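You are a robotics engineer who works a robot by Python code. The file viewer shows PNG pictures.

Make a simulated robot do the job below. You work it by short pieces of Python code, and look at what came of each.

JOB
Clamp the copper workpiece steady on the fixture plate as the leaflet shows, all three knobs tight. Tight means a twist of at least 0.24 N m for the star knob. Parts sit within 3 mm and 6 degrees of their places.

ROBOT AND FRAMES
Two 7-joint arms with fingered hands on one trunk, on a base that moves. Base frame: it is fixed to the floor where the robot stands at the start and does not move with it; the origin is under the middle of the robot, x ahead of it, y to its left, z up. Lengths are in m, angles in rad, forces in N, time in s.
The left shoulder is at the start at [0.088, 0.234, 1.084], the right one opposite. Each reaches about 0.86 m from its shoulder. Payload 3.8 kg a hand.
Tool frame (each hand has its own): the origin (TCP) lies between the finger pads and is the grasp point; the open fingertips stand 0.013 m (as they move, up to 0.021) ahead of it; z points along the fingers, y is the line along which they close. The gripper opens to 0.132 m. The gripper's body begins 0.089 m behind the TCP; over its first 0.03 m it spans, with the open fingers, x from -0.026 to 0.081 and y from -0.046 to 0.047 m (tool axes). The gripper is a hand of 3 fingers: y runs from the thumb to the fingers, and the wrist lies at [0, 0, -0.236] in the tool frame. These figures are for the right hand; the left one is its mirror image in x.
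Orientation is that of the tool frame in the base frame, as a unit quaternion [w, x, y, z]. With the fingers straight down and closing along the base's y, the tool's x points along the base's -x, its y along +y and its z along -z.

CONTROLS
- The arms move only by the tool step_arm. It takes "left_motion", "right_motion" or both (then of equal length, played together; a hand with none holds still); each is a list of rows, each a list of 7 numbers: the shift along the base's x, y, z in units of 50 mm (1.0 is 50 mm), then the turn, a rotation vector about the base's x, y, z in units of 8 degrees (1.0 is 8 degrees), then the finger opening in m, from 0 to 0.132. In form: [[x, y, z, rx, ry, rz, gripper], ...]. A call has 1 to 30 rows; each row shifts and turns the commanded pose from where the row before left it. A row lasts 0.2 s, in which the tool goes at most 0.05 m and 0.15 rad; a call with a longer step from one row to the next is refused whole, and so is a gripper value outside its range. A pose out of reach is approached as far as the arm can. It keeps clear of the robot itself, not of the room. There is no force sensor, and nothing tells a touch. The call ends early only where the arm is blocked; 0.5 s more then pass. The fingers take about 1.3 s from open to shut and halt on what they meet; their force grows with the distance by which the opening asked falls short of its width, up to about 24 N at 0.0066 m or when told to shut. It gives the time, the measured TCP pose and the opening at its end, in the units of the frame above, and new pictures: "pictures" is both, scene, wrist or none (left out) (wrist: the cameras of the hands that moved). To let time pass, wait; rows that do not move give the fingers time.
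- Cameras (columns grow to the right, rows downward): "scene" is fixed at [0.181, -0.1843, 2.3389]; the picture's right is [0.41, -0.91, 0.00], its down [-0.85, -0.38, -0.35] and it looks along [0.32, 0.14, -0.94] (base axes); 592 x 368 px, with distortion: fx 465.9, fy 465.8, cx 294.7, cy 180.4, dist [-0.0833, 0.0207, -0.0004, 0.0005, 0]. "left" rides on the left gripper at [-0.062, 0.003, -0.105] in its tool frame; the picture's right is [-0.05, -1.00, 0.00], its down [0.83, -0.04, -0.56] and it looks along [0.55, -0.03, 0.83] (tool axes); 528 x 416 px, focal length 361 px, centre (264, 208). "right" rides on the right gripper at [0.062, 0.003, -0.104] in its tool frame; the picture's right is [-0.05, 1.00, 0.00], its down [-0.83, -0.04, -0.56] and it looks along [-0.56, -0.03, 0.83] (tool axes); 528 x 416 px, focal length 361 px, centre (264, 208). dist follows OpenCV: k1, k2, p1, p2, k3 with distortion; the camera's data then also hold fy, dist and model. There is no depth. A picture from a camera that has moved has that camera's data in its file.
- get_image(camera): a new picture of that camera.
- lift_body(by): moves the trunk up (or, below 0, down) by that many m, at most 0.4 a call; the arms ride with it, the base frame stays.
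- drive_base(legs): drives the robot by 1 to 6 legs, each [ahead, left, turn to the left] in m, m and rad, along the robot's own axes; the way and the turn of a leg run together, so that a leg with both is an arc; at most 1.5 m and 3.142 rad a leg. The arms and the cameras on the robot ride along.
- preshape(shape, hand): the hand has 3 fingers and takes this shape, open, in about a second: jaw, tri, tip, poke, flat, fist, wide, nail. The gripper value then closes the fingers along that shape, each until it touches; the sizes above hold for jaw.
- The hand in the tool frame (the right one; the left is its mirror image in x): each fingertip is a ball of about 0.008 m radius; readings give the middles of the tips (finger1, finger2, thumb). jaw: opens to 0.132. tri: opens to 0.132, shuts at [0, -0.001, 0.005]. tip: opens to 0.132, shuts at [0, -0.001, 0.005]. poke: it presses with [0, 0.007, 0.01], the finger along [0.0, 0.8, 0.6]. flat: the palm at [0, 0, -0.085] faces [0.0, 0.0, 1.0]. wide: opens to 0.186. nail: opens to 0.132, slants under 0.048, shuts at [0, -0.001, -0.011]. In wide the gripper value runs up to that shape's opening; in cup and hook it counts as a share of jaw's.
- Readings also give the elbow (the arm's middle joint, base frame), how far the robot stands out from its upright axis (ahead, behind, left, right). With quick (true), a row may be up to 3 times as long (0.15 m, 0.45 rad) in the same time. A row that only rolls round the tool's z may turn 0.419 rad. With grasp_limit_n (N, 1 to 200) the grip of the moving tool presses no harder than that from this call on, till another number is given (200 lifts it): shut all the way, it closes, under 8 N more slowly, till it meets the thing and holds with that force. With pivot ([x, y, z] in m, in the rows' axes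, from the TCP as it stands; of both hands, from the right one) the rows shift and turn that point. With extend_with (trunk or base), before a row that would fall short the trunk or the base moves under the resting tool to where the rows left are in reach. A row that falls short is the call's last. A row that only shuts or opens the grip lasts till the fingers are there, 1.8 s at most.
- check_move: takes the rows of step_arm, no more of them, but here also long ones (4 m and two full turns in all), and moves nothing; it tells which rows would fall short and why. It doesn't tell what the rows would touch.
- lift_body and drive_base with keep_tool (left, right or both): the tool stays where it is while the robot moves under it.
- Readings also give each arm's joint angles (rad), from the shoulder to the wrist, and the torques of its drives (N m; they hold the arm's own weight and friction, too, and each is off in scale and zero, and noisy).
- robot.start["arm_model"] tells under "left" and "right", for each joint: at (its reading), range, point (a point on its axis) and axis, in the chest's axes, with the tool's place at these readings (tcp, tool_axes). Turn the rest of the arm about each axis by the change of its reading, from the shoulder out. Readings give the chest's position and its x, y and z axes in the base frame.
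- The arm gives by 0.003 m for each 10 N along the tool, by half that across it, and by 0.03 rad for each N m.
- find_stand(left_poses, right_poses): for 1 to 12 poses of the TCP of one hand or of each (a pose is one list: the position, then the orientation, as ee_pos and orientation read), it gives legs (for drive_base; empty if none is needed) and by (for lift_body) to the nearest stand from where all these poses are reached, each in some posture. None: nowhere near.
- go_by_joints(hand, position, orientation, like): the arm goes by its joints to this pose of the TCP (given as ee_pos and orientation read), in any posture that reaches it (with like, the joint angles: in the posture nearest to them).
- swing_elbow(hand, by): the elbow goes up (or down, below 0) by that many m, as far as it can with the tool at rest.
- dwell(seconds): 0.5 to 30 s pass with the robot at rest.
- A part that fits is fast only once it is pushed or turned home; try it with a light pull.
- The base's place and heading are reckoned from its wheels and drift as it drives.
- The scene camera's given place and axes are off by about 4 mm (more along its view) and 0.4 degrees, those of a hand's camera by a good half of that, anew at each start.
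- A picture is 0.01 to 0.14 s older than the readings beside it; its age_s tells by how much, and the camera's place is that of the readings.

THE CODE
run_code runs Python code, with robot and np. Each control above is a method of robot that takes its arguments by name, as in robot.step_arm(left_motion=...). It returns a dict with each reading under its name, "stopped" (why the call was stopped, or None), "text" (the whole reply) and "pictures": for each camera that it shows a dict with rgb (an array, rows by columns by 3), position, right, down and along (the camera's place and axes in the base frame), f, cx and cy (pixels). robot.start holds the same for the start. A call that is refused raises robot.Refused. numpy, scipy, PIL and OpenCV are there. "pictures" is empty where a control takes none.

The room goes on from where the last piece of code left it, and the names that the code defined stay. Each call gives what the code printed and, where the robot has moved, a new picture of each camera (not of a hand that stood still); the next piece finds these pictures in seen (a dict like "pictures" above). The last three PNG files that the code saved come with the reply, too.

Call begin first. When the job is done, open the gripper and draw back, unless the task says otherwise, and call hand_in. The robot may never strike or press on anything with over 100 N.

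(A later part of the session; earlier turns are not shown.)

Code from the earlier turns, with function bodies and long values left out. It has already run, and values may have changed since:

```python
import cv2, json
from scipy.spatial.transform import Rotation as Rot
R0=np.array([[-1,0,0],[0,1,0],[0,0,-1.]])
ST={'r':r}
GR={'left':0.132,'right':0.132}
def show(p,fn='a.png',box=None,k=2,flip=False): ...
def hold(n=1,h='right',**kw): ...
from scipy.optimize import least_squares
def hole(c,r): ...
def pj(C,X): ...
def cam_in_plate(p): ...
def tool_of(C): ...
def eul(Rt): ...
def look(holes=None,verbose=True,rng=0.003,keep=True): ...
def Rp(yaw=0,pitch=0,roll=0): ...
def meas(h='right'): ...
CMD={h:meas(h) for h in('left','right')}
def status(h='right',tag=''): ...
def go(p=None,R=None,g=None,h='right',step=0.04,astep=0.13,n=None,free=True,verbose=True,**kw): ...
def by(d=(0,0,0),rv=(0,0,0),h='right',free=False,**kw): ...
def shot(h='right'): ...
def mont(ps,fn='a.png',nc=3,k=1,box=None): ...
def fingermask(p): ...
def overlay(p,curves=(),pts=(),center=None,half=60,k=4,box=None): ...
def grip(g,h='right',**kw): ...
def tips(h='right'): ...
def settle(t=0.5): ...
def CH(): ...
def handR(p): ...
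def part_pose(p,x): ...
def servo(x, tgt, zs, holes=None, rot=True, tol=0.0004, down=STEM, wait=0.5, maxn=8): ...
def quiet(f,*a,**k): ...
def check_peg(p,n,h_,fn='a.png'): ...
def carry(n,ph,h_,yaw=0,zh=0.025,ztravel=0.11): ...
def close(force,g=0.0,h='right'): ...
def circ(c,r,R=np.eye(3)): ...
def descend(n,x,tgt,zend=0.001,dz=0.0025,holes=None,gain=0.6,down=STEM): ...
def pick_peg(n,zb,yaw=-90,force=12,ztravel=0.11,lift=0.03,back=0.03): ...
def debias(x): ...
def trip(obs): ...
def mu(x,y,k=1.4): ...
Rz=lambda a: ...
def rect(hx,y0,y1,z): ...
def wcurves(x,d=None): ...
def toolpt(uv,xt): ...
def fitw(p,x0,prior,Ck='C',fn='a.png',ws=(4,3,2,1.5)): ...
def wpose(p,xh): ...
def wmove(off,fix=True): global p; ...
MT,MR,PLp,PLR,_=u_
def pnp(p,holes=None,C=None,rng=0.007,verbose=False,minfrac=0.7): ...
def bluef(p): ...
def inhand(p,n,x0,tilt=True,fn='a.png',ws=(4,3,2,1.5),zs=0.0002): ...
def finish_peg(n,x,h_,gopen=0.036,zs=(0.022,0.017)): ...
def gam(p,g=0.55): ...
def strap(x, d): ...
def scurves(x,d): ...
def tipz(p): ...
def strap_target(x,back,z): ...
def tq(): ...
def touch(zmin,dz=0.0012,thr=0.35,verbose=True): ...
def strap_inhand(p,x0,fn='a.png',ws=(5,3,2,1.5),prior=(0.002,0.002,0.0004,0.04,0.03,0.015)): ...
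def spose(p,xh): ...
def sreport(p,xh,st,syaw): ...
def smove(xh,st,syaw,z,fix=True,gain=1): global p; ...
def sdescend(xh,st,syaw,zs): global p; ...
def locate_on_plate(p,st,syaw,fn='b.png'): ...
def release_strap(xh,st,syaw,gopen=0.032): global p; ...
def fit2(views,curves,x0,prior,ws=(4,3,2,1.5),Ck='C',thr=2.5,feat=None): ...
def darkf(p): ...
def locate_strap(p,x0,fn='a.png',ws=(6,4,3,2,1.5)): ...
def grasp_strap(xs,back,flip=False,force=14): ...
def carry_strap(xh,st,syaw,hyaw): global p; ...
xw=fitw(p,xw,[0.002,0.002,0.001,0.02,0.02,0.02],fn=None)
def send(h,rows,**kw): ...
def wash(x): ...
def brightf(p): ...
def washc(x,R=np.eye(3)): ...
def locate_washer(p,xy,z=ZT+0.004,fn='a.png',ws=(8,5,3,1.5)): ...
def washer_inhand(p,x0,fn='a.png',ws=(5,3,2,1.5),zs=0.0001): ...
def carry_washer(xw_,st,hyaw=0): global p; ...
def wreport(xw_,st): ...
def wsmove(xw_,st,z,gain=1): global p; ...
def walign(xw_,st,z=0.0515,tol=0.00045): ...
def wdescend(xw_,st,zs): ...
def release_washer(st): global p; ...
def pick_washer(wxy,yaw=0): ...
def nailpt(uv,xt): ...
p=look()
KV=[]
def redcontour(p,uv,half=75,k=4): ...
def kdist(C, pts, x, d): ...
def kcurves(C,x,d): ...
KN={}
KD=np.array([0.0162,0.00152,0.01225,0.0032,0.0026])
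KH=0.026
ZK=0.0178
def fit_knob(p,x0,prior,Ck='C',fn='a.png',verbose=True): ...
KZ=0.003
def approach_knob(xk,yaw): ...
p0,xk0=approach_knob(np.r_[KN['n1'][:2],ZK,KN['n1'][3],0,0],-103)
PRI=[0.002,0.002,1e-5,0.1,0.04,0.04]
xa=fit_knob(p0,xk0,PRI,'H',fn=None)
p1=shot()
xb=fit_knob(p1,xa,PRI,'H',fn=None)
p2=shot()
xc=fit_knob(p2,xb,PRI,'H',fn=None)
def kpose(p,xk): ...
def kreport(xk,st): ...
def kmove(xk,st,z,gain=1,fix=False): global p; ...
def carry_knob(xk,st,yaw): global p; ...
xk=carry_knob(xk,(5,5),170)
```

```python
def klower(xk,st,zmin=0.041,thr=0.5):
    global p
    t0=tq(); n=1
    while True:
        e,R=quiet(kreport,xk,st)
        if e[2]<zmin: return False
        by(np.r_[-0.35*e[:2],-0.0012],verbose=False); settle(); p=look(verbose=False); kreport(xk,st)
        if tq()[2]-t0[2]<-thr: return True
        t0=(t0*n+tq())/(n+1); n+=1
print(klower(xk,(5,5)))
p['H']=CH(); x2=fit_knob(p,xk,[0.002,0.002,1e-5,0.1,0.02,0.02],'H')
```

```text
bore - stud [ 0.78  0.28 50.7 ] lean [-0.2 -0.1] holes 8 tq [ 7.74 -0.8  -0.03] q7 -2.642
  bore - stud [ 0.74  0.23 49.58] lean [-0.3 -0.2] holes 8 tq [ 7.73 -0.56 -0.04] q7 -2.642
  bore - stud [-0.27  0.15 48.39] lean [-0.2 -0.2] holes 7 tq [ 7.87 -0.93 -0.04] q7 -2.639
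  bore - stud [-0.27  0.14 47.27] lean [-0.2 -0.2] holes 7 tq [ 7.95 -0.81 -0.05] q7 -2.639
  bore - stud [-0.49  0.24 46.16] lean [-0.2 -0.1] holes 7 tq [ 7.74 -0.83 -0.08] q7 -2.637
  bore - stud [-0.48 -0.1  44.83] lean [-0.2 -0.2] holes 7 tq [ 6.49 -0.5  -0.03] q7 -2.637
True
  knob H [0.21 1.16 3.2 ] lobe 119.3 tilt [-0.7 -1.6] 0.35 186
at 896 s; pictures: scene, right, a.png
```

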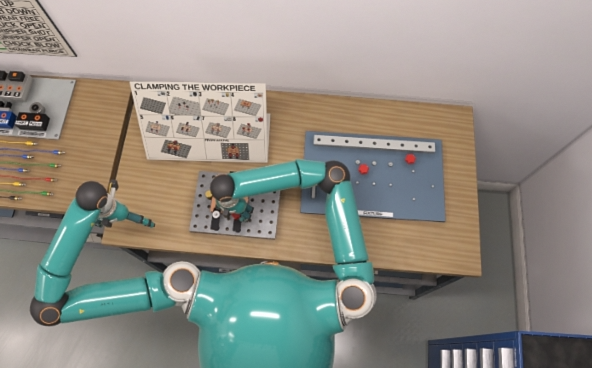

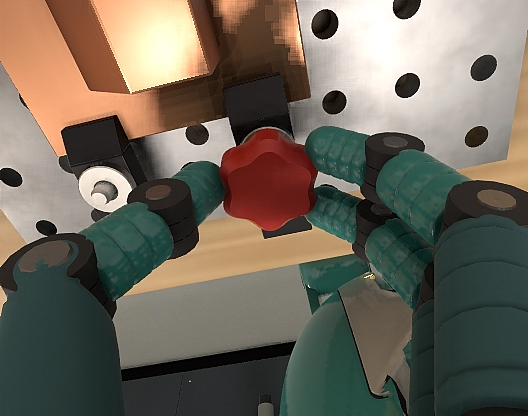

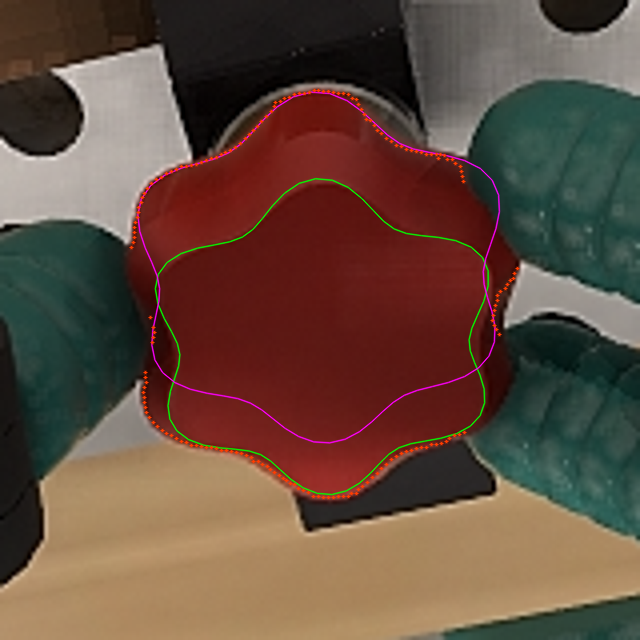

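```python
def turn(deg,off,dz=0.0,dxy=(0,0),astep=0.12,g=None):
    # turn about the upright line that lies 'off' (plate axes) from the TCP
    n=max(1,int(np.ceil(abs(np.radians(deg))/astep))); rows=[]; o=-np.r_[off[:2],0]; R=Rz(deg/n); g=GR['right'] if g is None else g
    for i in range(n):
        o2=R@o; d=o2-o+np.r_[dxy,dz]/n; o=o2
        rows.append([float(v) for v in list(PLR@d/0.05)+[0,0,deg/n/8]]+[float(g)])
    return send('right',rows)
PIT=0.00125
def kstate(xk,st,fit_=True):
    global p
    p=look(verbose=False,keep=False)
    if p['C'] is None: p['C']=cam_in_plate(p); p['T']=tool_of(p['C'])
    p['H']=CH(); x2=fit_knob(p,xk,[0.002,0.002,1e-5,0.14,0.004,0.004],'H',fn=None,verbose=False)
    top=p['T'][0]+handR(p)@x2[:3]-hole(*st); t=tq()
    print('  yaw %.0f q7 %.2f top'%(eul(p['T'][1])[2],ST['r']['right_joint angles'][6]),np.round(top*1000,1),'inhand',np.round(x2[:2]*1000,1),'lobe %.1f'%np.degrees(x2[3]),'t3 %.2f t7 %.2f'%(t[2],t[6]),'w %.1f'%(ST['r']['right_gripper_width']*1000),'holes',len(p['o']),'lag %.1f'%((CMD['right'][0][2]-p['T'][0][2])*1000))
    return x2,top
log=[]
x2,top=kstate(xk,(5,5))
for i in range(6):
    off=hole(5,5)-p['T'][0]; off=handR(p)@x2[:3]
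    turn(-50,off,dz=-PIT*50/360,dxy=-0.4*top[:2]); settle(); x2,top=kstate(x2,(5,5)); log.append(p)
    if abs(tq()[6]+0.05)>0.25: break
mont(log,nc=3)
```

```text
yaw 170 q7 -2.64 top [-0.4  0.1 70.8] inhand [0.4 1.2] lobe 119.2 t3 6.49 t7 -0.03 w 26.5 holes 7 lag -0.6
  yaw 120 q7 -1.79 top [-0.2  0.6 70.4] inhand [0.5 0.8] lobe 119.7 t3 6.21 t7 -0.01 w 27.0 holes 4 lag -0.3
  yaw 70 q7 -0.94 top [ 0.2  0.4 70.6] inhand [0.8 1.3] lobe 119.3 t3 6.76 t7 -0.03 w 26.7 holes 8 lag -0.8
  yaw 20 q7 -0.07 top [ 0.2  0.  70.5] inhand [0.6 1.3] lobe 120.0 t3 7.85 t7 0.00 w 26.7 holes 12 lag -0.8
  yaw -30 q7 0.77 top [ 0.3 -0.1 70.4] inhand [0.8 1.3] lobe 120.9 t3 7.90 t7 0.00 w 26.3 holes 14 lag -0.9
  yaw -80 q7 1.61 top [-0.  -0.3 70.2] inhand [0.6 1.8] lobe 121.0 t3 7.54 t7 0.02 w 27.1 holes 8 lag -0.8
  yaw -130 q7 2.40 top [-0.1 -0.3 70.1] inhand [0.6 1.8] lobe 121.1 t3 7.60 t7 -0.04 w 26.9 holes 6 lag -0.9
at 911 s; pictures: scene, right, a.png
```

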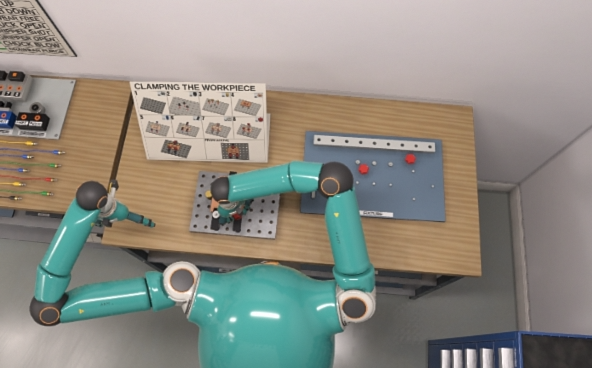

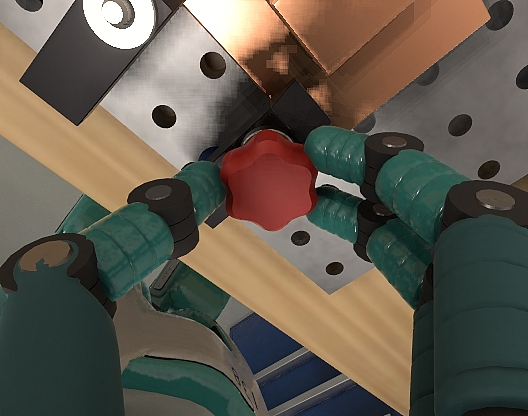

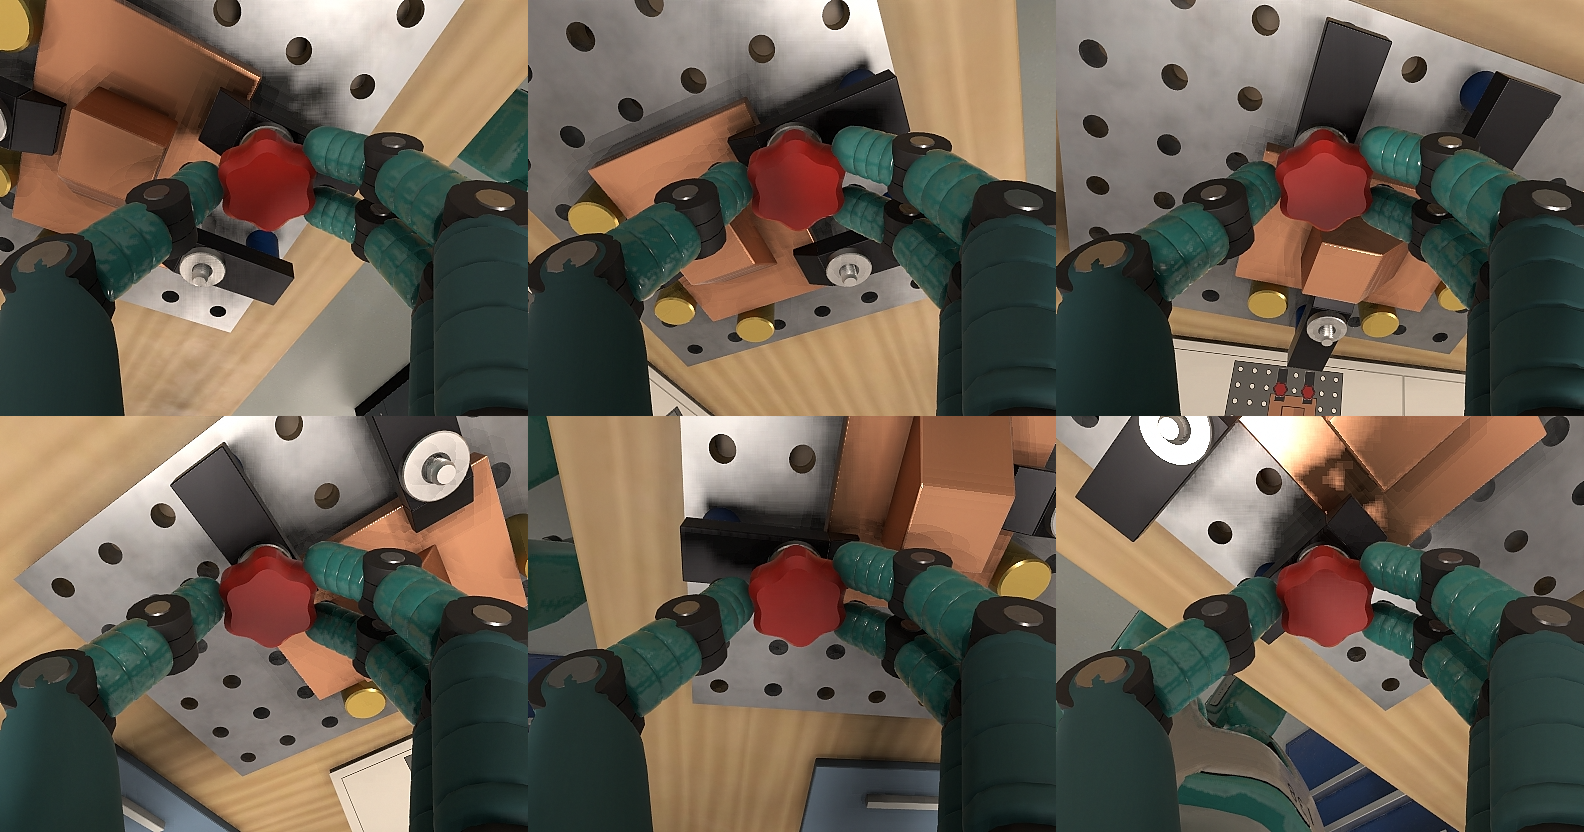

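```python
for d in (0.0015,0.0015,-0.0025):
    by([0,0,d],verbose=False); settle(); x2,top=kstate(x2,(5,5))
```

```text
yaw -130 q7 2.40 top [-0.  -0.1 70.2] inhand [0.6 1.8] lobe 121.0 t3 8.42 t7 -0.03 w 26.9 holes 6 lag 0.5
  yaw -130 q7 2.40 top [ 0.1 -0.  70.4] inhand [0.5 1.8] lobe 121.0 t3 8.67 t7 0.01 w 26.9 holes 6 lag 1.8
  yaw -130 q7 2.40 top [-0.1 -0.2 70.1] inhand [0.8 1.8] lobe 121.0 t3 7.62 t7 0.01 w 26.9 holes 6 lag -0.4
at 913 s; pictures: scene
```

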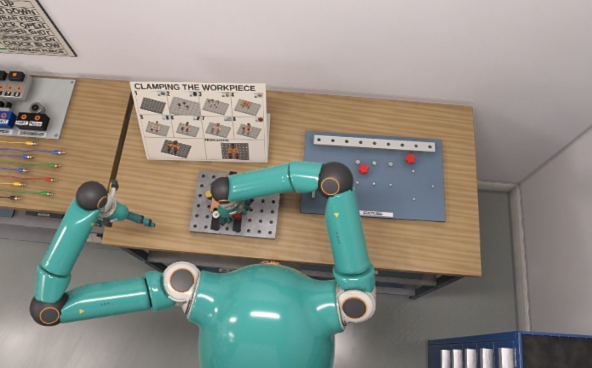

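```python
def regrip(st,ztop,lobe_abs,yaw_want,force=12,gopen=0.048):
    # lobe_abs: a lobe's direction in the plate frame (deg); the thumb goes into a valley
    global p
    grip(gopen); hold(2); by([0,0,0.006],verbose=False)
    yaw=yaw_want+(lobe_abs-yaw_want+30)%60-30
    ynow=YAW[0]; o=CMD['right'][1]@[0,0.0008,0]
    turn(yaw-ynow,o,astep=0.14); YAW[0]=yaw; settle()
    for dz in (0.003,0.0):
        p=look(verbose=False,keep=False)
        if p['C'] is None: p['C']=cam_in_plate(p); p['T']=tool_of(p['C'])
        tgt=hole(*st)+[0,0,ztop-0.0032+dz]-handR(p)@[0.0005,0.001,0]
        rv=Rot.from_matrix(Rp(yaw,0,1.5)@p['T'][1].T).as_rotvec()*(dz>0)
        by(tgt-p['T'][0],np.degrees(rv),verbose=False); settle()
    p=look(verbose=False,keep=False)
    if p['C'] is None: p['C']=cam_in_plate(p); p['T']=tool_of(p['C'])
    xk_=fit_knob(p,np.r_[hole(*st)[:2],ztop,np.radians(lobe_abs),0,0],[0.00015,0.00015,0.002,0.14,1e-5,1e-5],fn=None)
    rl=handR(p).T@(xk_[:3]-p['T'][0]); quiet(close,force)
    return np.r_[rl,xk_[3]-np.radians(eul(p['T'][1])[2]),np.radians(-1.5),0]
def stroke(x2,st,total,seg=50,tmax=0.15,pit=None):
    pit=PIT if pit is None else pit
    x2,top=kstate(x2,st); l0=x2[3]; done=0
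    while done<total-1:
        a=min(seg,total-done); lag=CMD['right'][0][2]-p['T'][0][2]
        turn(-a,handR(p)@x2[:3],dz=-pit*a/360,dxy=-0.3*top[:2]); YAW[0]-=a; done+=a; settle(); x2,top=kstate(x2,st)
        if abs(tq()[6]-T70)>tmax or abs(x2[3]-l0)>np.radians(5): return x2,top,True
    return x2,top,False
def lobe_now(x2): return np.degrees(x2[3])+eul(p['T'][1])[2]
T70=-0.03; YAW=[eul(CMD['right'][1])[2]]
x2=regrip((5,5),top[2],lobe_now(x2),165)
x2,top,snug=stroke(x2,(5,5),300); print(snug)
```

```text
knob C [-52.57 -17.54  70.59] lobe -8.5 tilt [-0.  0.] 0.23 247
  yaw 171 q7 -2.66 top [-0.2  0.1 70.3] inhand [0.6 1.6] lobe -179.8 t3 7.90 t7 -0.07 w 25.7 holes 7 lag -0.0
  yaw 121 q7 -1.81 top [ 0.2  0.  70.5] inhand [0.6 1.4] lobe -178.8 t3 8.52 t7 -0.02 w 25.5 holes 4 lag -0.5
  yaw 72 q7 -0.95 top [-0.1 -0.1 70.7] inhand [0.4 1.7] lobe -178.5 t3 9.96 t7 0.00 w 25.5 holes 8 lag -0.8
  yaw 22 q7 -0.08 top [-0.3 -0.2 70.8] inhand [0.2 1.5] lobe -177.7 t3 9.85 t7 -0.04 w 25.4 holes 11 lag -1.1
  yaw -28 q7 0.79 top [-6.6  2.7 70.4] inhand [-6.6  0.9] lobe -180.6 t3 8.21 t7 -0.04 w 25.4 holes 13 lag -0.9
  yaw -79 q7 1.64 top [-0.1  0.2 70.5] inhand [-0.8  3. ] lobe -177.0 t3 6.15 t7 0.01 w 24.7 holes 8 lag -1.2
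  yaw -129 q7 2.42 top [ 0.6  0.2 70.5] inhand [-1.3  2.1] lobe -176.0 t3 6.63 t7 0.03 w 24.4 holes 6 lag -1.4
False
at 944 s; pictures: scene
```

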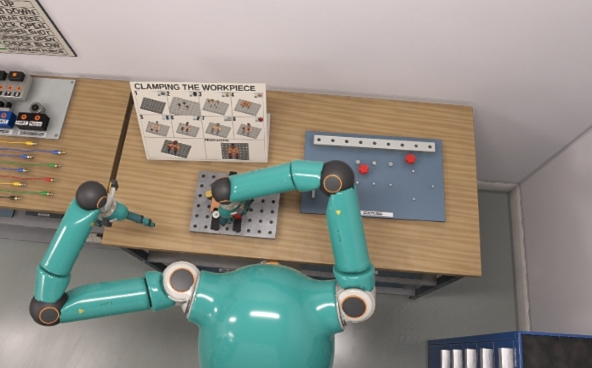

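```python
la=lobe_now(x2); grip(0.048); hold(2); settle()
def knob_z(st,la,z0,fn='a.png'):
    global p
    p=look(verbose=False,keep=False)
    if p['C'] is None: p['C']=cam_in_plate(p); p['T']=tool_of(p['C'])
    return fit_knob(p,np.r_[hole(*st)[:2],z0,np.radians(la),0,0],[0.00005,0.00005,0.002,0.14,1e-5,1e-5],fn=fn)
xk_=knob_z((5,5),la,0.0705); ims=[p['ov']]; status()
by([0,0,0.008],verbose=False)
for i in range(2):
    turn(150,CMD['right'][1]@[0,0.0008,0],astep=0.14); YAW[0]+=150; settle(); xk_=knob_z((5,5),la,0.0705); ims.append(p['ov'])
mont(ims,nc=3,k=0.8)
```

```text
knob C [-52.47 -17.51  69.32] lobe -304.3 tilt [-0. -0.] 0.45 263
 r at [-57.1 -19.2  65.5] eul [   1.5   -0.1 -128.4] dev [-0.1  1.1  0.7] [-0.  -0.1  0.4] w 48.6 q7 2.419
  knob C [-52.42 -17.52  69.75] lobe -304.2 tilt [-0. -0.] 0.73 245
  knob C [-52.58 -17.55  69.32] lobe -304.0 tilt [0. 0.] 0.35 240
at 957 s; pictures: scene, right, a.png
```

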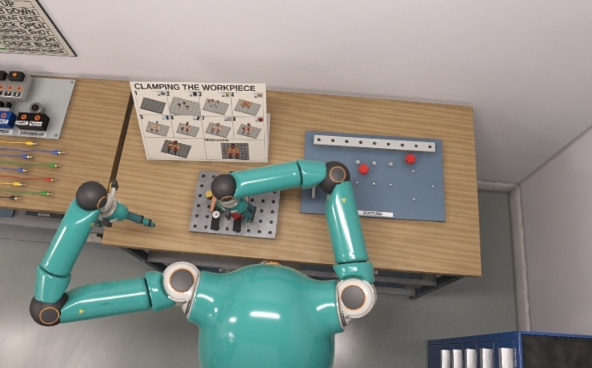

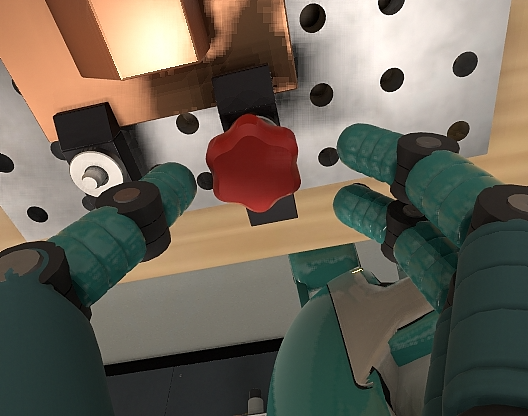

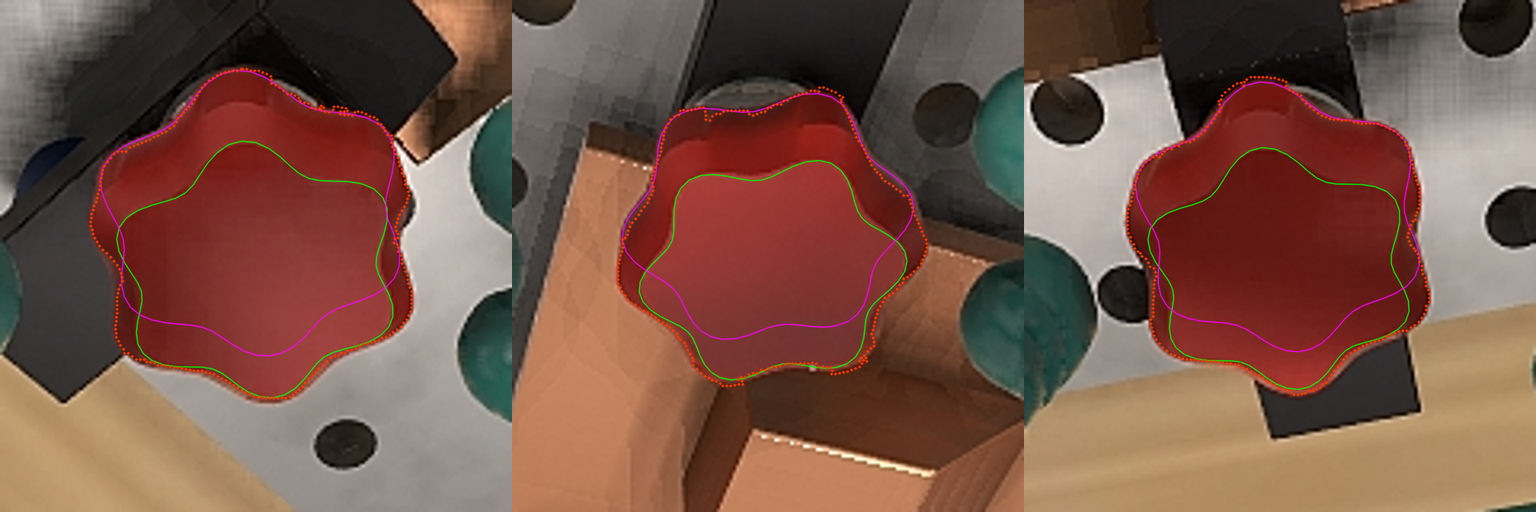

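```python
PIT=0.0014
def lookT():
    global p
    p=look(verbose=False,keep=False)
    if p['C'] is None: p['C']=cam_in_plate(p); p['T']=tool_of(p['C'])
    return p
def kstate(st,la):
    lookT(); x=fit_knob(p,np.r_[hole(*st)[:2],KZT[0],np.radians(la),0,0],[0.0001,0.0001,0.0005,0.14,1e-5,1e-5],fn=None,verbose=False)
    yaw=eul(p['T'][1])[2]; rl=handR(p).T@(x[:3]-p['T'][0]); t=tq(); ycmd=eul(CMD['right'][1])[2]
    print('  yaw %.1f (lag %.1f) q7 %.2f top %.1f'%(yaw,(yaw-ycmd+180)%360-180,ST['r']['right_joint angles'][6],x[2]*1000),'inhand',np.round(rl*1000,1),'lobe %.1f slip %.1f'%(np.degrees(x[3]),(np.degrees(x[3])-yaw+30)%60-30),'t3 %.2f t7 %.2f'%(t[2],t[6]),'w %.1f'%(ST['r']['right_gripper_width']*1000),'holes',len(p['o']))
    return x,rl
def regrip(st,la,yaw_want,force=12,gopen=0.048,mode=0):
    if GR['right']<0.04: grip(gopen); hold(2); by([0,0,0.006],verbose=False)
    yaw=yaw_want+(la+mode-yaw_want+30)%60-30
    turn(yaw-YAW[0],CMD['right'][1]@[0,0.0008,0],astep=0.14); YAW[0]=yaw; settle()
    for dz in (0.003,0.0):
        lookT(); tgt=hole(*st)+[0,0,KZT[0]-0.0032+dz]-handR(p)@[0.0003,0.001+0.0025*(mode!=0),0]
        rv=Rot.from_matrix(Rp(yaw,0,1.5)@p['T'][1].T).as_rotvec()*(dz>0)
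        by(tgt-p['T'][0],np.degrees(rv),verbose=False); settle()
    x=knob_z(st,la,KZT[0],fn=None); KZT[0]=x[2]
    quiet(close,force); return np.degrees(x[3])
def stroke(st,la,total,seg=50,tmax=0.13,pit=None):
    pit=PIT if pit is None else pit
    x,rl=kstate(st,la); off=np.clip(rl,-0.004,0.004); la=np.degrees(x[3]); s0=la-eul(p['T'][1])[2]; done=0
    while done<total-1:
        a=min(seg,total-done)
        turn(-a,CMD['right'][1]@R0@off,dz=-pit*a/360); YAW[0]-=a; done+=a; KZT[0]-=pit*a/360; settle()
        x,rl=kstate(st,la-a); la=np.degrees(x[3]); sl=(la-eul(p['T'][1])[2]-s0+30)%60-30
        if abs(tq()[6]-T70)>tmax or abs(sl)>6: return la,True
    return la,False
KZT=[0.0693]; la=-304.1
la=regrip((5,5),la,165); la,snug=stroke((5,5),la,300); print(snug)
if not snug:
    la=regrip((5,5),la,165); la,snug=stroke((5,5),la,300,seg=30); print(snug)
show(p,k=1.5)
```

```text
knob C [-52.52 -17.52  69.49] lobe -304.1 tilt [0. 0.] 0.26 248
  yaw 175.7 (lag -0.0) q7 -2.72 top 69.3 inhand [-0.8  1.4  3. ] lobe -304.0 slip 0.3 t3 7.77 t7 -0.04 w 26.5 holes 7
  yaw 125.8 (lag 0.1) q7 -1.88 top 69.1 inhand [-0.4  1.6  3. ] lobe -352.2 slip 1.9 t3 7.15 t7 -0.03 w 26.7 holes 5
  yaw 75.7 (lag 0.0) q7 -1.02 top 69.3 inhand [-0.6  2.3  3. ] lobe -402.1 slip 2.1 t3 7.86 t7 -0.01 w 26.1 holes 9
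  yaw 25.5 (lag -0.2) q7 -0.15 top 69.3 inhand [-1.1  2.3  2.8] lobe -451.8 slip 2.7 t3 8.20 t7 0.00 w 25.8 holes 11
  yaw -24.4 (lag -0.1) q7 0.71 top 68.5 inhand [-1.   1.4  2.4] lobe -500.2 slip 4.1 t3 7.30 t7 -0.01 w 25.7 holes 15
  yaw -74.5 (lag -0.2) q7 1.56 top 68.7 inhand [-1.2  1.   2.5] lobe -550.6 slip 3.9 t3 7.33 t7 0.00 w 25.8 holes 9
  yaw -124.3 (lag 0.0) q7 2.38 top 68.1 inhand [-1.1  1.   2.1] lobe -600.3 slip 4.0 t3 6.16 t7 -0.03 w 25.5 holes 6
False
  knob C [-52.49 -17.51  68.59] lobe -600.1 tilt [0. 0.] 0.22 249
  yaw 179.8 (lag -0.1) q7 -2.79 top 68.4 inhand [0.6 0.7 3.5] lobe -600.0 slip 0.3 t3 7.89 t7 -0.08 w 27.9 holes 7
  yaw 149.7 (lag -0.2) q7 -2.28 top 68.2 inhand [0.9 0.7 3.6] lobe -628.4 slip 1.9 t3 7.36 t7 -0.06 w 28.7 holes 5
  yaw 119.7 (lag -0.2) q7 -1.76 top 68.1 inhand [0.8 0.3 3.4] lobe -658.1 slip 2.2 t3 8.72 t7 -0.08 w 27.6 holes 4
  yaw 89.7 (lag -0.1) q7 -1.25 top 68.5 inhand [1.2 0.9 3.8] lobe -687.8 slip 2.4 t3 7.57 t7 -0.10 w 27.8 holes 9
  yaw 59.7 (lag -0.2) q7 -0.73 top 68.4 inhand [1.2 1.2 3.7] lobe -716.8 slip 3.6 t3 7.63 t7 -0.05 w 27.2 holes 11
  yaw 29.9 (lag 0.0) q7 -0.21 top 68.2 inhand [0.9 1.1 3.6] lobe -746.4 slip 3.8 t3 8.08 t7 -0.06 w 27.2 holes 9
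  yaw -0.4 (lag -0.2) q7 0.31 top 67.9 inhand [0.9 0.9 3.2] lobe -775.8 slip 4.6 t3 8.29 t7 0.03 w 26.9 holes 15
  yaw -30.1 (lag -0.0) q7 0.84 top 67.8 inhand [1.  1.2 3.3] lobe -805.2 slip 5.0 t3 7.35 t7 -0.08 w 27.0 holes 13
  yaw -60.0 (lag 0.1) q7 1.34 top 68.0 inhand [0.8 1.3 3.6] lobe -835.3 slip 4.7 t3 7.28 t7 -0.06 w 27.0 holes 11
  yaw -90.1 (lag -0.0) q7 1.84 top 67.4 inhand [1.1 0.9 2.7] lobe -865.0 slip 5.1 t3 8.22 t7 -0.05 w 26.9 holes 7
  yaw -120.1 (lag 0.0) q7 2.33 top 67.4 inhand [0.8 1.2 2.7] lobe -894.8 slip 5.3 t3 8.73 t7 -0.07 w 26.4 holes 6
False
at 1013 s; pictures: scene, right, a.png
```

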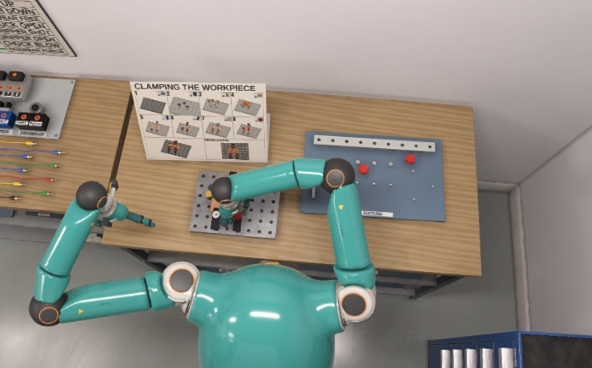

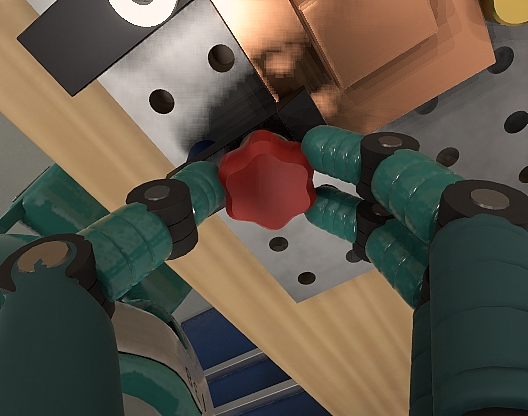

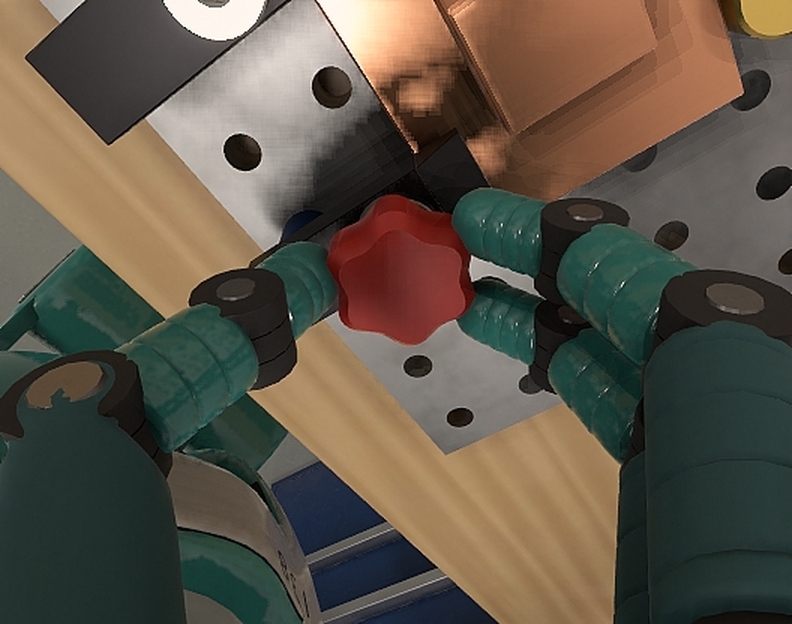

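```python
PIT=0.00125; T70=-0.05
def stroke(st,la,total,seg=50,tmax=0.13,smax=8,pit=None):
    pit=PIT if pit is None else pit
    x,rl=kstate(st,la); off=np.clip(rl,-0.004,0.004); la=np.degrees(x[3]); s0=la-eul(p['T'][1])[2]; done=0
    while done<total-1:
        a=min(seg,total-done)
        turn(-a,CMD['right'][1]@R0@off,dz=-pit*a/360); YAW[0]-=a; done+=a; KZT[0]-=pit*a/360; settle()
        x,rl=kstate(st,la-a); la=np.degrees(x[3]); sl=(la-eul(p['T'][1])[2]-s0+30)%60-30
        if abs(tq()[6]-T70)>tmax or abs(sl)>smax: return la,True
    return la,False
la=regrip((5,5),la,160); la,snug=stroke((5,5),la,300,seg=25); print(snug)
show(p,k=1.5)
```

```text
knob C [-52.48 -17.49  67.47] lobe -894.3 tilt [ 0. -0.] 0.33 248
  yaw -175.0 (lag -0.6) q7 -2.88 top 67.5 inhand [-0.6  2.   3.8] lobe -894.3 slip 0.7 t3 7.28 t7 -0.05 w 27.0 holes 5
  yaw 160.3 (lag -0.3) q7 -2.46 top 67.2 inhand [-0.7  2.   3.8] lobe -917.5 slip 2.2 t3 8.09 t7 -0.09 w 27.0 holes 7
  yaw 135.2 (lag -0.4) q7 -2.03 top 67.2 inhand [-0.6  1.8  3.9] lobe -942.0 slip 2.8 t3 7.31 t7 -0.01 w 26.6 holes 4
  yaw 110.3 (lag -0.3) q7 -1.60 top 67.3 inhand [-0.7  1.9  3.6] lobe -966.7 slip 3.0 t3 8.70 t7 0.00 w 26.3 holes 5
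  yaw 85.3 (lag -0.2) q7 -1.18 top 67.5 inhand [-0.8  2.   3.4] lobe -991.4 slip 3.2 t3 10.20 t7 -0.04 w 26.2 holes 9
  yaw 60.4 (lag -0.2) q7 -0.74 top 67.3 inhand [-0.4  2.   3.4] lobe -1015.8 slip 3.8 t3 9.16 t7 -0.02 w 26.1 holes 11
  yaw 35.3 (lag -0.3) q7 -0.30 top 67.2 inhand [-0.8  2.2  3.4] lobe -1041.0 slip 3.7 t3 9.49 t7 -0.06 w 26.1 holes 10
  yaw 10.4 (lag -0.2) q7 0.13 top 66.8 inhand [-0.4  2.2  3.1] lobe -1065.1 slip 4.4 t3 8.80 t7 -0.02 w 26.1 holes 11
  yaw -14.7 (lag -0.2) q7 0.57 top 66.3 inhand [-0.3  2.3  2.7] lobe -1089.1 slip 5.6 t3 9.09 t7 -0.02 w 26.1 holes 15
  yaw -39.6 (lag -0.2) q7 1.01 top 66.8 inhand [-0.5  2.5  2.9] lobe -1113.4 slip 6.3 t3 9.90 t7 0.04 w 25.8 holes 13
  yaw -64.6 (lag -0.2) q7 1.44 top 66.8 inhand [-0.5  2.4  3. ] lobe -1137.6 slip 7.0 t3 9.40 t7 0.08 w 25.9 holes 10
  yaw -89.4 (lag -0.0) q7 1.85 top 66.6 inhand [-0.4  2.3  3. ] lobe -1161.5 slip 7.9 t3 8.26 t7 0.08 w 25.9 holes 7
  yaw -114.3 (lag 0.1) q7 2.26 top 66.3 inhand [-0.7  2.3  2.7] lobe -1184.9 slip 9.4 t3 7.71 t7 0.25 w 25.8 holes 7
True
at 1050 s; pictures: scene, right, a.png
```

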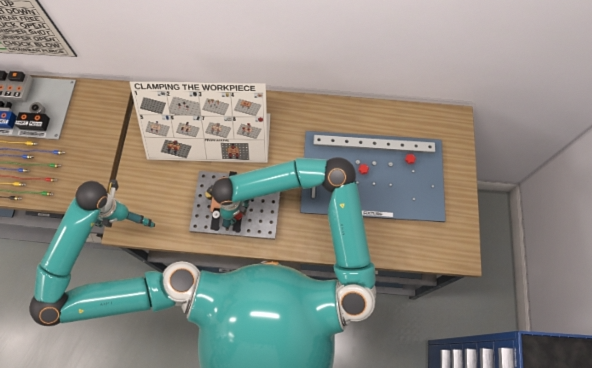

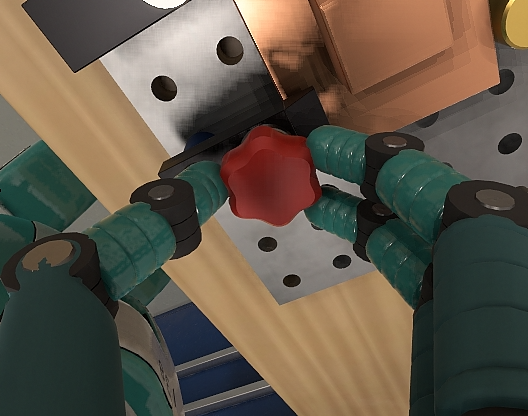

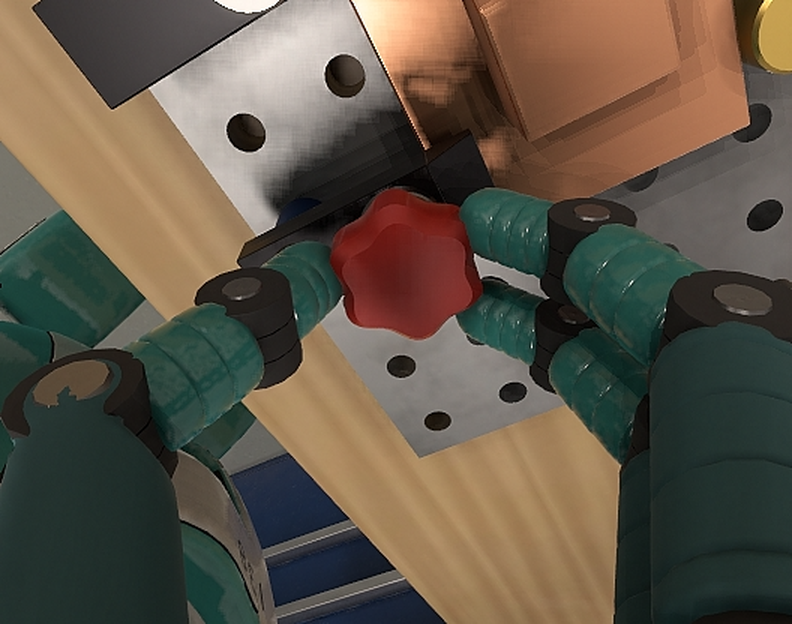

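```python
LA={(5,5):la}
def leave():
    grip(0.048); hold(2); by([0,0,0.03],step=0.01,verbose=False); by([0,0,0.03],step=0.02,verbose=False)
    turn(-YAW[0],np.zeros(3),astep=0.14); YAW[0]=0
def overview(fn='a.png'):
    global p,xw
    go([-0.03,0.018,0.13],Rp(0,-12),g=0.132,verbose=False); settle(1.2)
    p=look(); show(p,fn,k=2.5,flip=True)
    for st,sy in [((3,5),0),((5,5),0),((4,2),180)]: locate_on_plate(p,st,sy,fn=None)
    xw=fitw(p,xw,[0.002,0.002,0.001,0.02,0.02,0.02],fn=None)
leave(); overview()
```

```text
tool(plate) mm [-29.59  16.63 134.87] eul [-0.13 12.   -0.27] 32 0.07
  strap on (3, 5) [-0.3  0.5 24.5] yaw 0.0 0.15
  strap on (5, 5) [ 0.9  0.3 24.6] yaw -0.2 0.14
  strap on (4, 2) [-0.8 -0.1 24.5] yaw 180.3 0.23
  wp [ 0.3 18.2 24.4] [-0.3 -0.9 -0.1] 0.25
at 1060 s; pictures: scene, right, a.png
```

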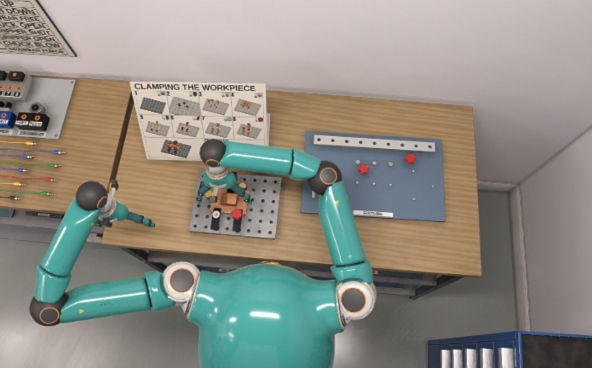

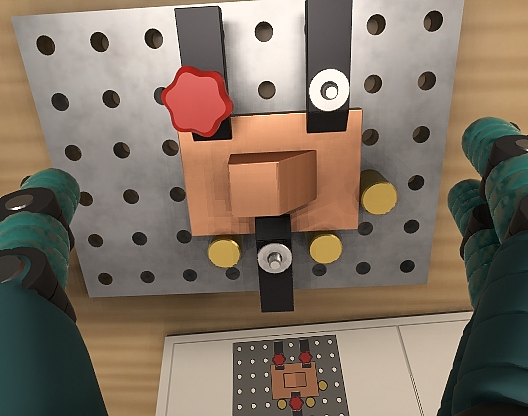

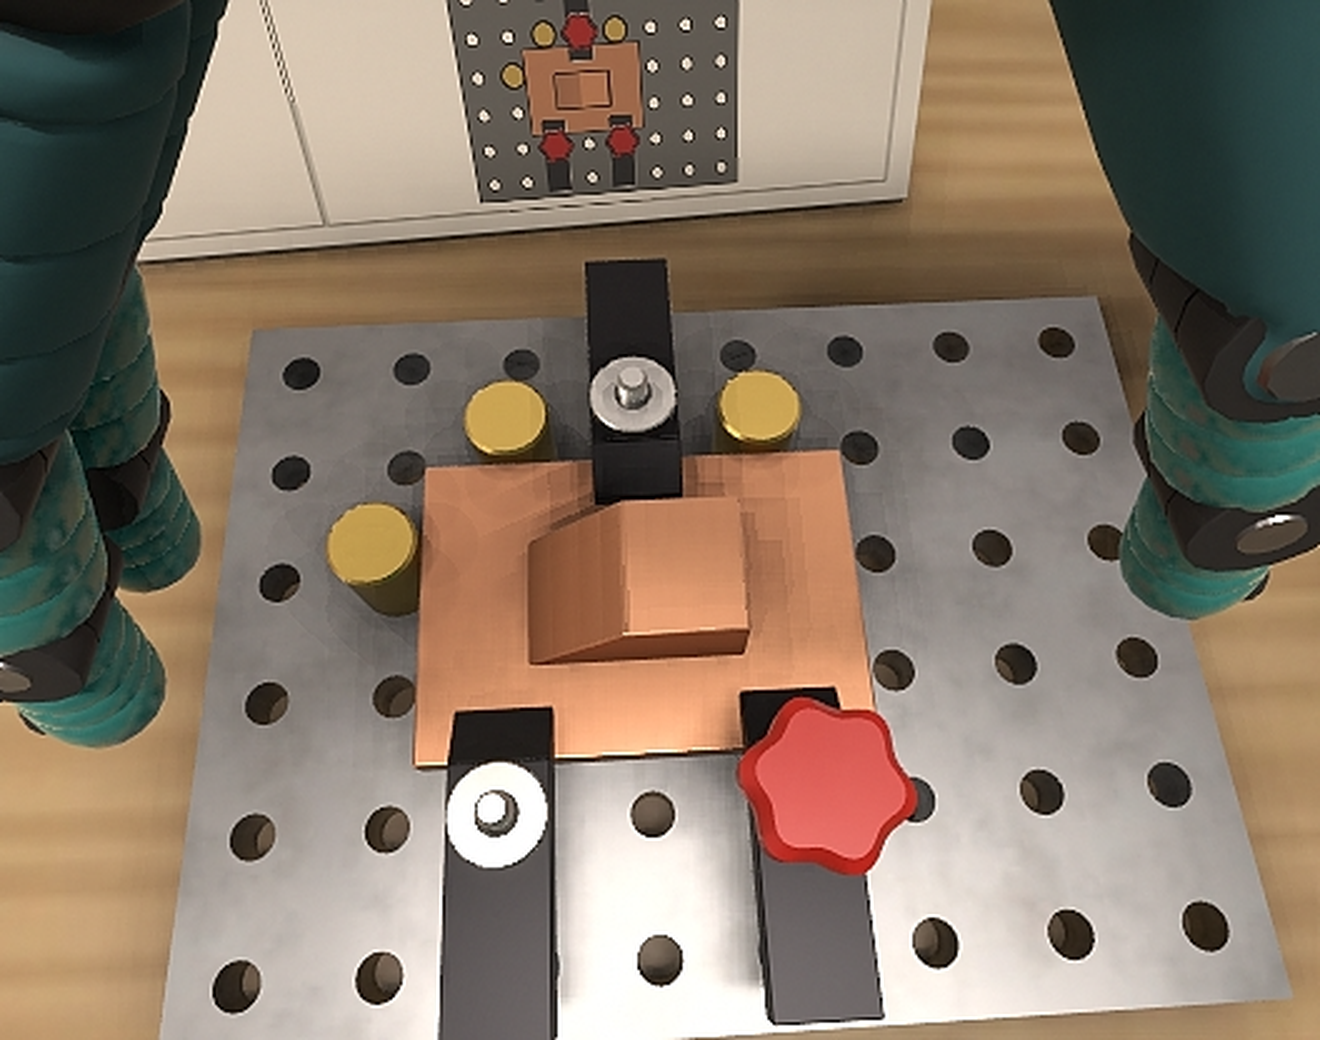

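```python
def pick_knob(xk,yaw):
    p0,xk0=approach_knob(xk,yaw)
    if np.linalg.norm(xk0[:2]-[0,0.0005])>0.002: return None
    p0['H']=CH(); xk0[2]=(xk0[2]+0.003)/2
    PR=[0.002,0.002,1e-5,0.1,0.04,0.04]
    xa=fit_knob(p0,xk0,PR,'H',fn=None)
    close(12); by([0,0,0.025],step=0.006); settle(); p2=shot(); p2['H']=CH(); xc=fit_knob(p2,xa,PR,'H',fn=None)
    mont([p0['ov'],p2['ov']],'b.png',nc=2,k=0.9)
    return xc
go([0.1,-0.3,0.12],Rp(20),verbose=False)
xc=pick_knob(np.r_[KN['n2'][:2],ZK,KN['n2'][3],0,0],41.8)
```

```text
FAR OFF r at [ 101.3 -300.7  128.2] eul [ 0.2 -0.1 19.8] dev [ 1.3 -0.7  8.2] [ 0.2  0.  -0.2] w 130.5 q7 -0.717
{'stopped': None, 'clock': 1062.0, "right joints allow a turn about the tool's z of": [3.84, -2.269], 'trunk travel left (down, up)': [-0.376, 0.105], 'robot x, y, heading': [0.2065, -0.0826, 0.348], 'stands out': [0.529, 0.28, 0.602, 0.482], 'chest position': [0.2494, -0.0678, 1.0751], 'chest axes': [[0.8391, 0.3083, -0.4481], [-0.3449, 0.9386, 0.0], [0.4206, 0.1546, 0.894]]}
Traceback (most recent call last):
  File "code104", line 11, in <module>
    go([0.1,-0.3,0.12],Rp(20),verbose=False)
    ~~^^^^^^^^^^^^^^^^^^^^^^^^^^^^^^^^^^^^^^
  File "code20", line 25, in go
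    r=send(h,prow(p0,Ra,p,R,g,step,astep,n),**kw)
  File "code77", line 10, in send
    status(h,'FAR OFF'); print({k:v for k,v in r.items() if not k.startswith(('left_','right_')) and k not in('text','pictures')}); CMD[h]=m; raise RuntimeError('pose not reached')
                                                                                                                                              ^^^^^^^^^^^^^^^^^^^^^^^^^^^^^^^^^^^^^^
RuntimeError: pose not reached
at 1062 s; pictures: scene, right
```

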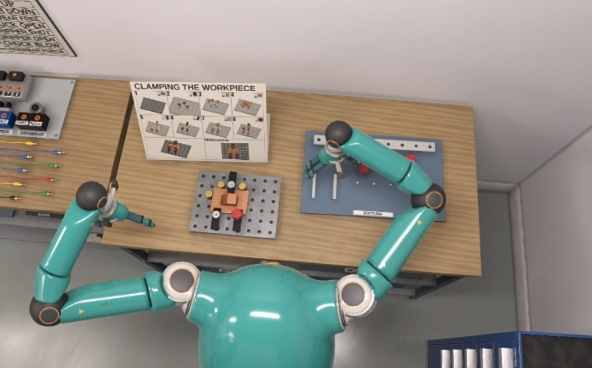

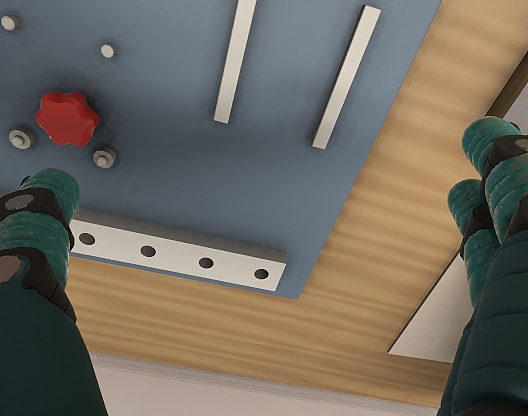

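```python
settle(); status(); CMD['right']=meas()
xc=pick_knob(np.r_[KN['n2'][:2],ZK,KN['n2'][3],0,0],41.8)
```

```text
r at [ 101.2 -300.1  128.2] eul [ 0.1 -0.1 19.8] dev [-0.1  0.6  0. ] [-0.1 -0.1 -0. ] w 130.5 q7 -0.714
  knob C [ 153.93 -413.55   17.8 ] lobe 41.7 tilt [0. 0.] 0.61 177
  knob C [ 154.96 -413.17   17.8 ] lobe 41.6 tilt [-0.  0.] 0.74 216
  knob C [ 154.47 -413.92   17.79] lobe 41.7 tilt [-0.  0.] 0.75 236
 r at [ 154.7 -414.3   15.1] eul [ 1.4  0.1 41.5] dev [-0.4 -0.5 -2.6] [-0.1  0.  -0.1] w 50.5 q7 -1.482
  knob C [ 154.45 -414.01   17.79] lobe 42.0 tilt [-0.  0.] 0.86 240
  in hand [-0.4  0.7  2.2] yaw 41.65245924192185
  knob H [0.22 0.78 2.61] lobe 0.3 tilt [-1.5  4.8] 0.61 240
  closed w 0.0294 [[11.9, 23.3, 4.9], [-12.8, 23.4, 5.3], [0.6, -20.3, 3.3]]
 r at [ 154.1 -414.1   41.5] eul [ 1.4  0.1 41.5] dev [-1.  -0.3 -1.2] [-0.1  0.  -0.1] w 29.4 q7 -1.478
  knob H [1.52 2.67 2.61] lobe 1.8 tilt [2.6 9.4] 0.53 175
at 1074 s; pictures: scene, right, a.png, b.png
```

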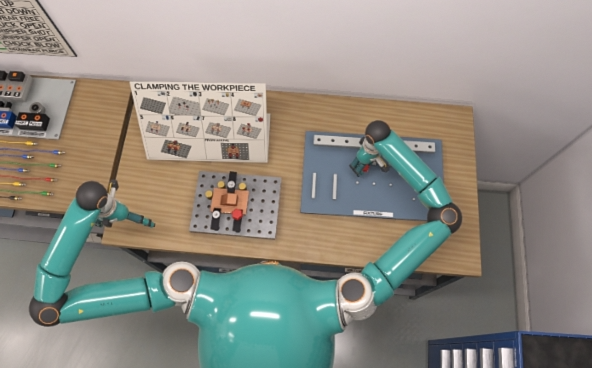

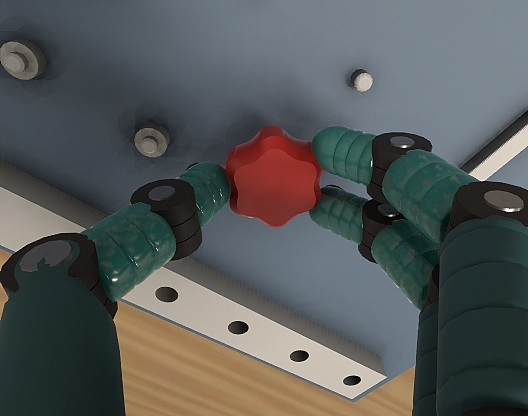

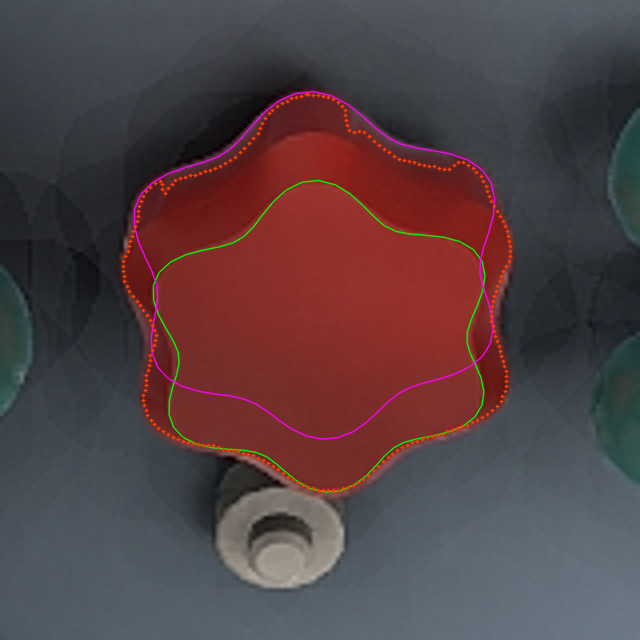

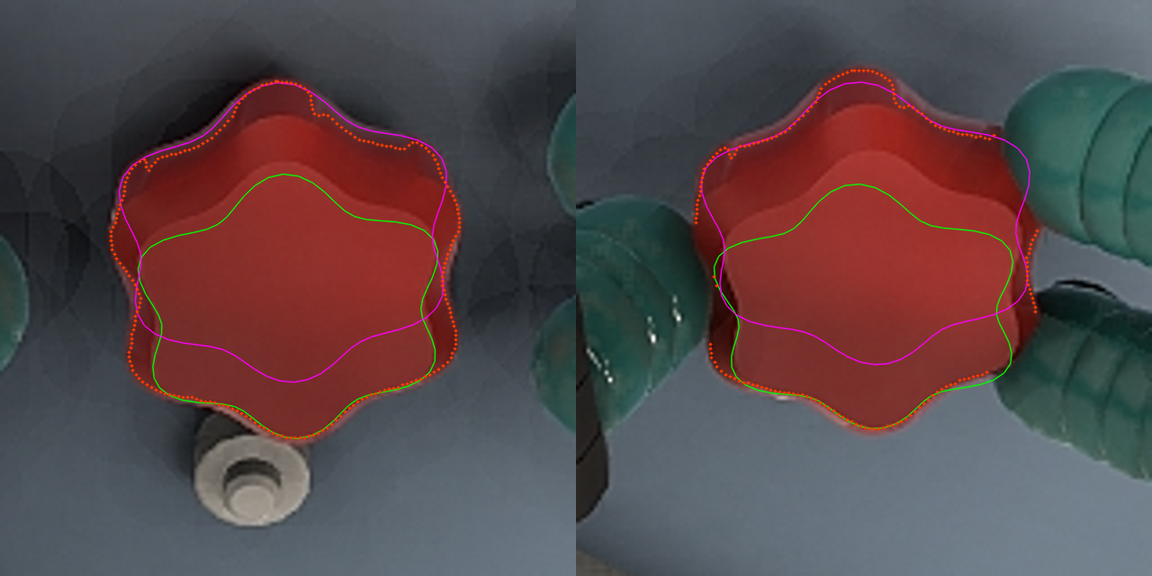

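```python
RTH=[0.33]
def redcontour(p,uv,half=75,k=4):
    c=np.round(uv).astype(int); x0,y0=max(c[0]-half,0),max(c[1]-half,0)
    im=p['rgb'][y0:c[1]+half,x0:c[0]+half].astype(np.float32)
    im=cv2.resize(im,None,fx=k,fy=k,interpolation=cv2.INTER_CUBIC)
    red=(im[...,0]-np.maximum(im[...,1],im[...,2]))/(im[...,0]+im[...,1]+20)
    m=(red>RTH[0]).astype(np.uint8); m=cv2.morphologyEx(m,cv2.MORPH_OPEN,np.ones((5,5),np.uint8))
    cs,_=cv2.findContours(m,cv2.RETR_EXTERNAL,cv2.CHAIN_APPROX_NONE)
    q=((c[0]-x0)*k*1.0,(c[1]-y0)*k*1.0)
    cs=[a for a in cs if len(a)>150]
    if not cs: return np.zeros((0,2))
    cn=max(cs,key=lambda a:cv2.pointPolygonTest(a,q,True))[:,0].astype(float)
    pts=((cn+0.5)/k-0.5+[x0,y0])[::5]
    if 'fm' not in p: p['fm']=fingermask(p)
    ei=np.clip(np.round(pts).astype(int),0,[527,415])
    return pts[~p['fm'][ei[:,1],ei[:,0]]&(pts[:,1]>1.5)&(pts[:,1]<413)]
KD_hi=KD.copy(); RTH[0]=0.13
ys=[]
for n,uvs in dict(n2=[(268,195),(1078,322),(270,732),(1003,803)],n1=[(445,268),(1161,174),(442,815),(1185,856)]).items():
    cont=[redcontour(v,mu(*uv)) for v,uv in zip(KV,uvs)]
    def f(y): return np.concatenate([kdist((v['C'][0]+np.r_[y[9+2*i:11+2*i],0],v['C'][1]),c,np.r_[y[:4],0,0],y[4:9]) for i,(v,c) in enumerate(zip(KV,cont))]+[y[9:]*2,(y[7:9]-KD[3:])*0.5])*1000
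    s=least_squares(f,KN[n],x_scale=[1e-3]*3+[0.1]+[1e-3]*13,loss='soft_l1',f_scale=0.2); y=s.x; ys.append(y)
    print(n,np.round(y[:3]*1000,1),round(np.degrees(y[3]),1),np.round(y[4:9]*1000,2),np.median(np.abs(s.fun)))
KD_lo=np.mean([y[4:9] for y in ys],0); ZK_lo=np.mean([y[2] for y in ys])
def onplate(b):
    global KD
    RTH[0]=0.33 if b else 0.13; KD=KD_hi if b else KD_lo
onplate(False)
p2=shot(); p2['H']=CH(); x0=np.r_[0,0.0027,0.0026+ZK_lo-ZK,xc[3],np.radians(-1.5),0]
xc=fit_knob(p2,x0,[0.002,0.002,1e-5,0.1,0.04,0.04],'H')
```

```text
n2 [ 154.9 -414.5   17.3] 41.7 [16.74  1.42 12.47  3.04  2.5 ] 0.11214671979694821
n1 [ 185.4 -356.2   18.3] 16.9 [16.78  1.44 13.09  4.01  3.12] 0.11848783795031723
  knob H [1.11 2.58 2.55] lobe 1.4 tilt [2.5 5.5] 0.47 162
at 1074 s; pictures: a.png
```

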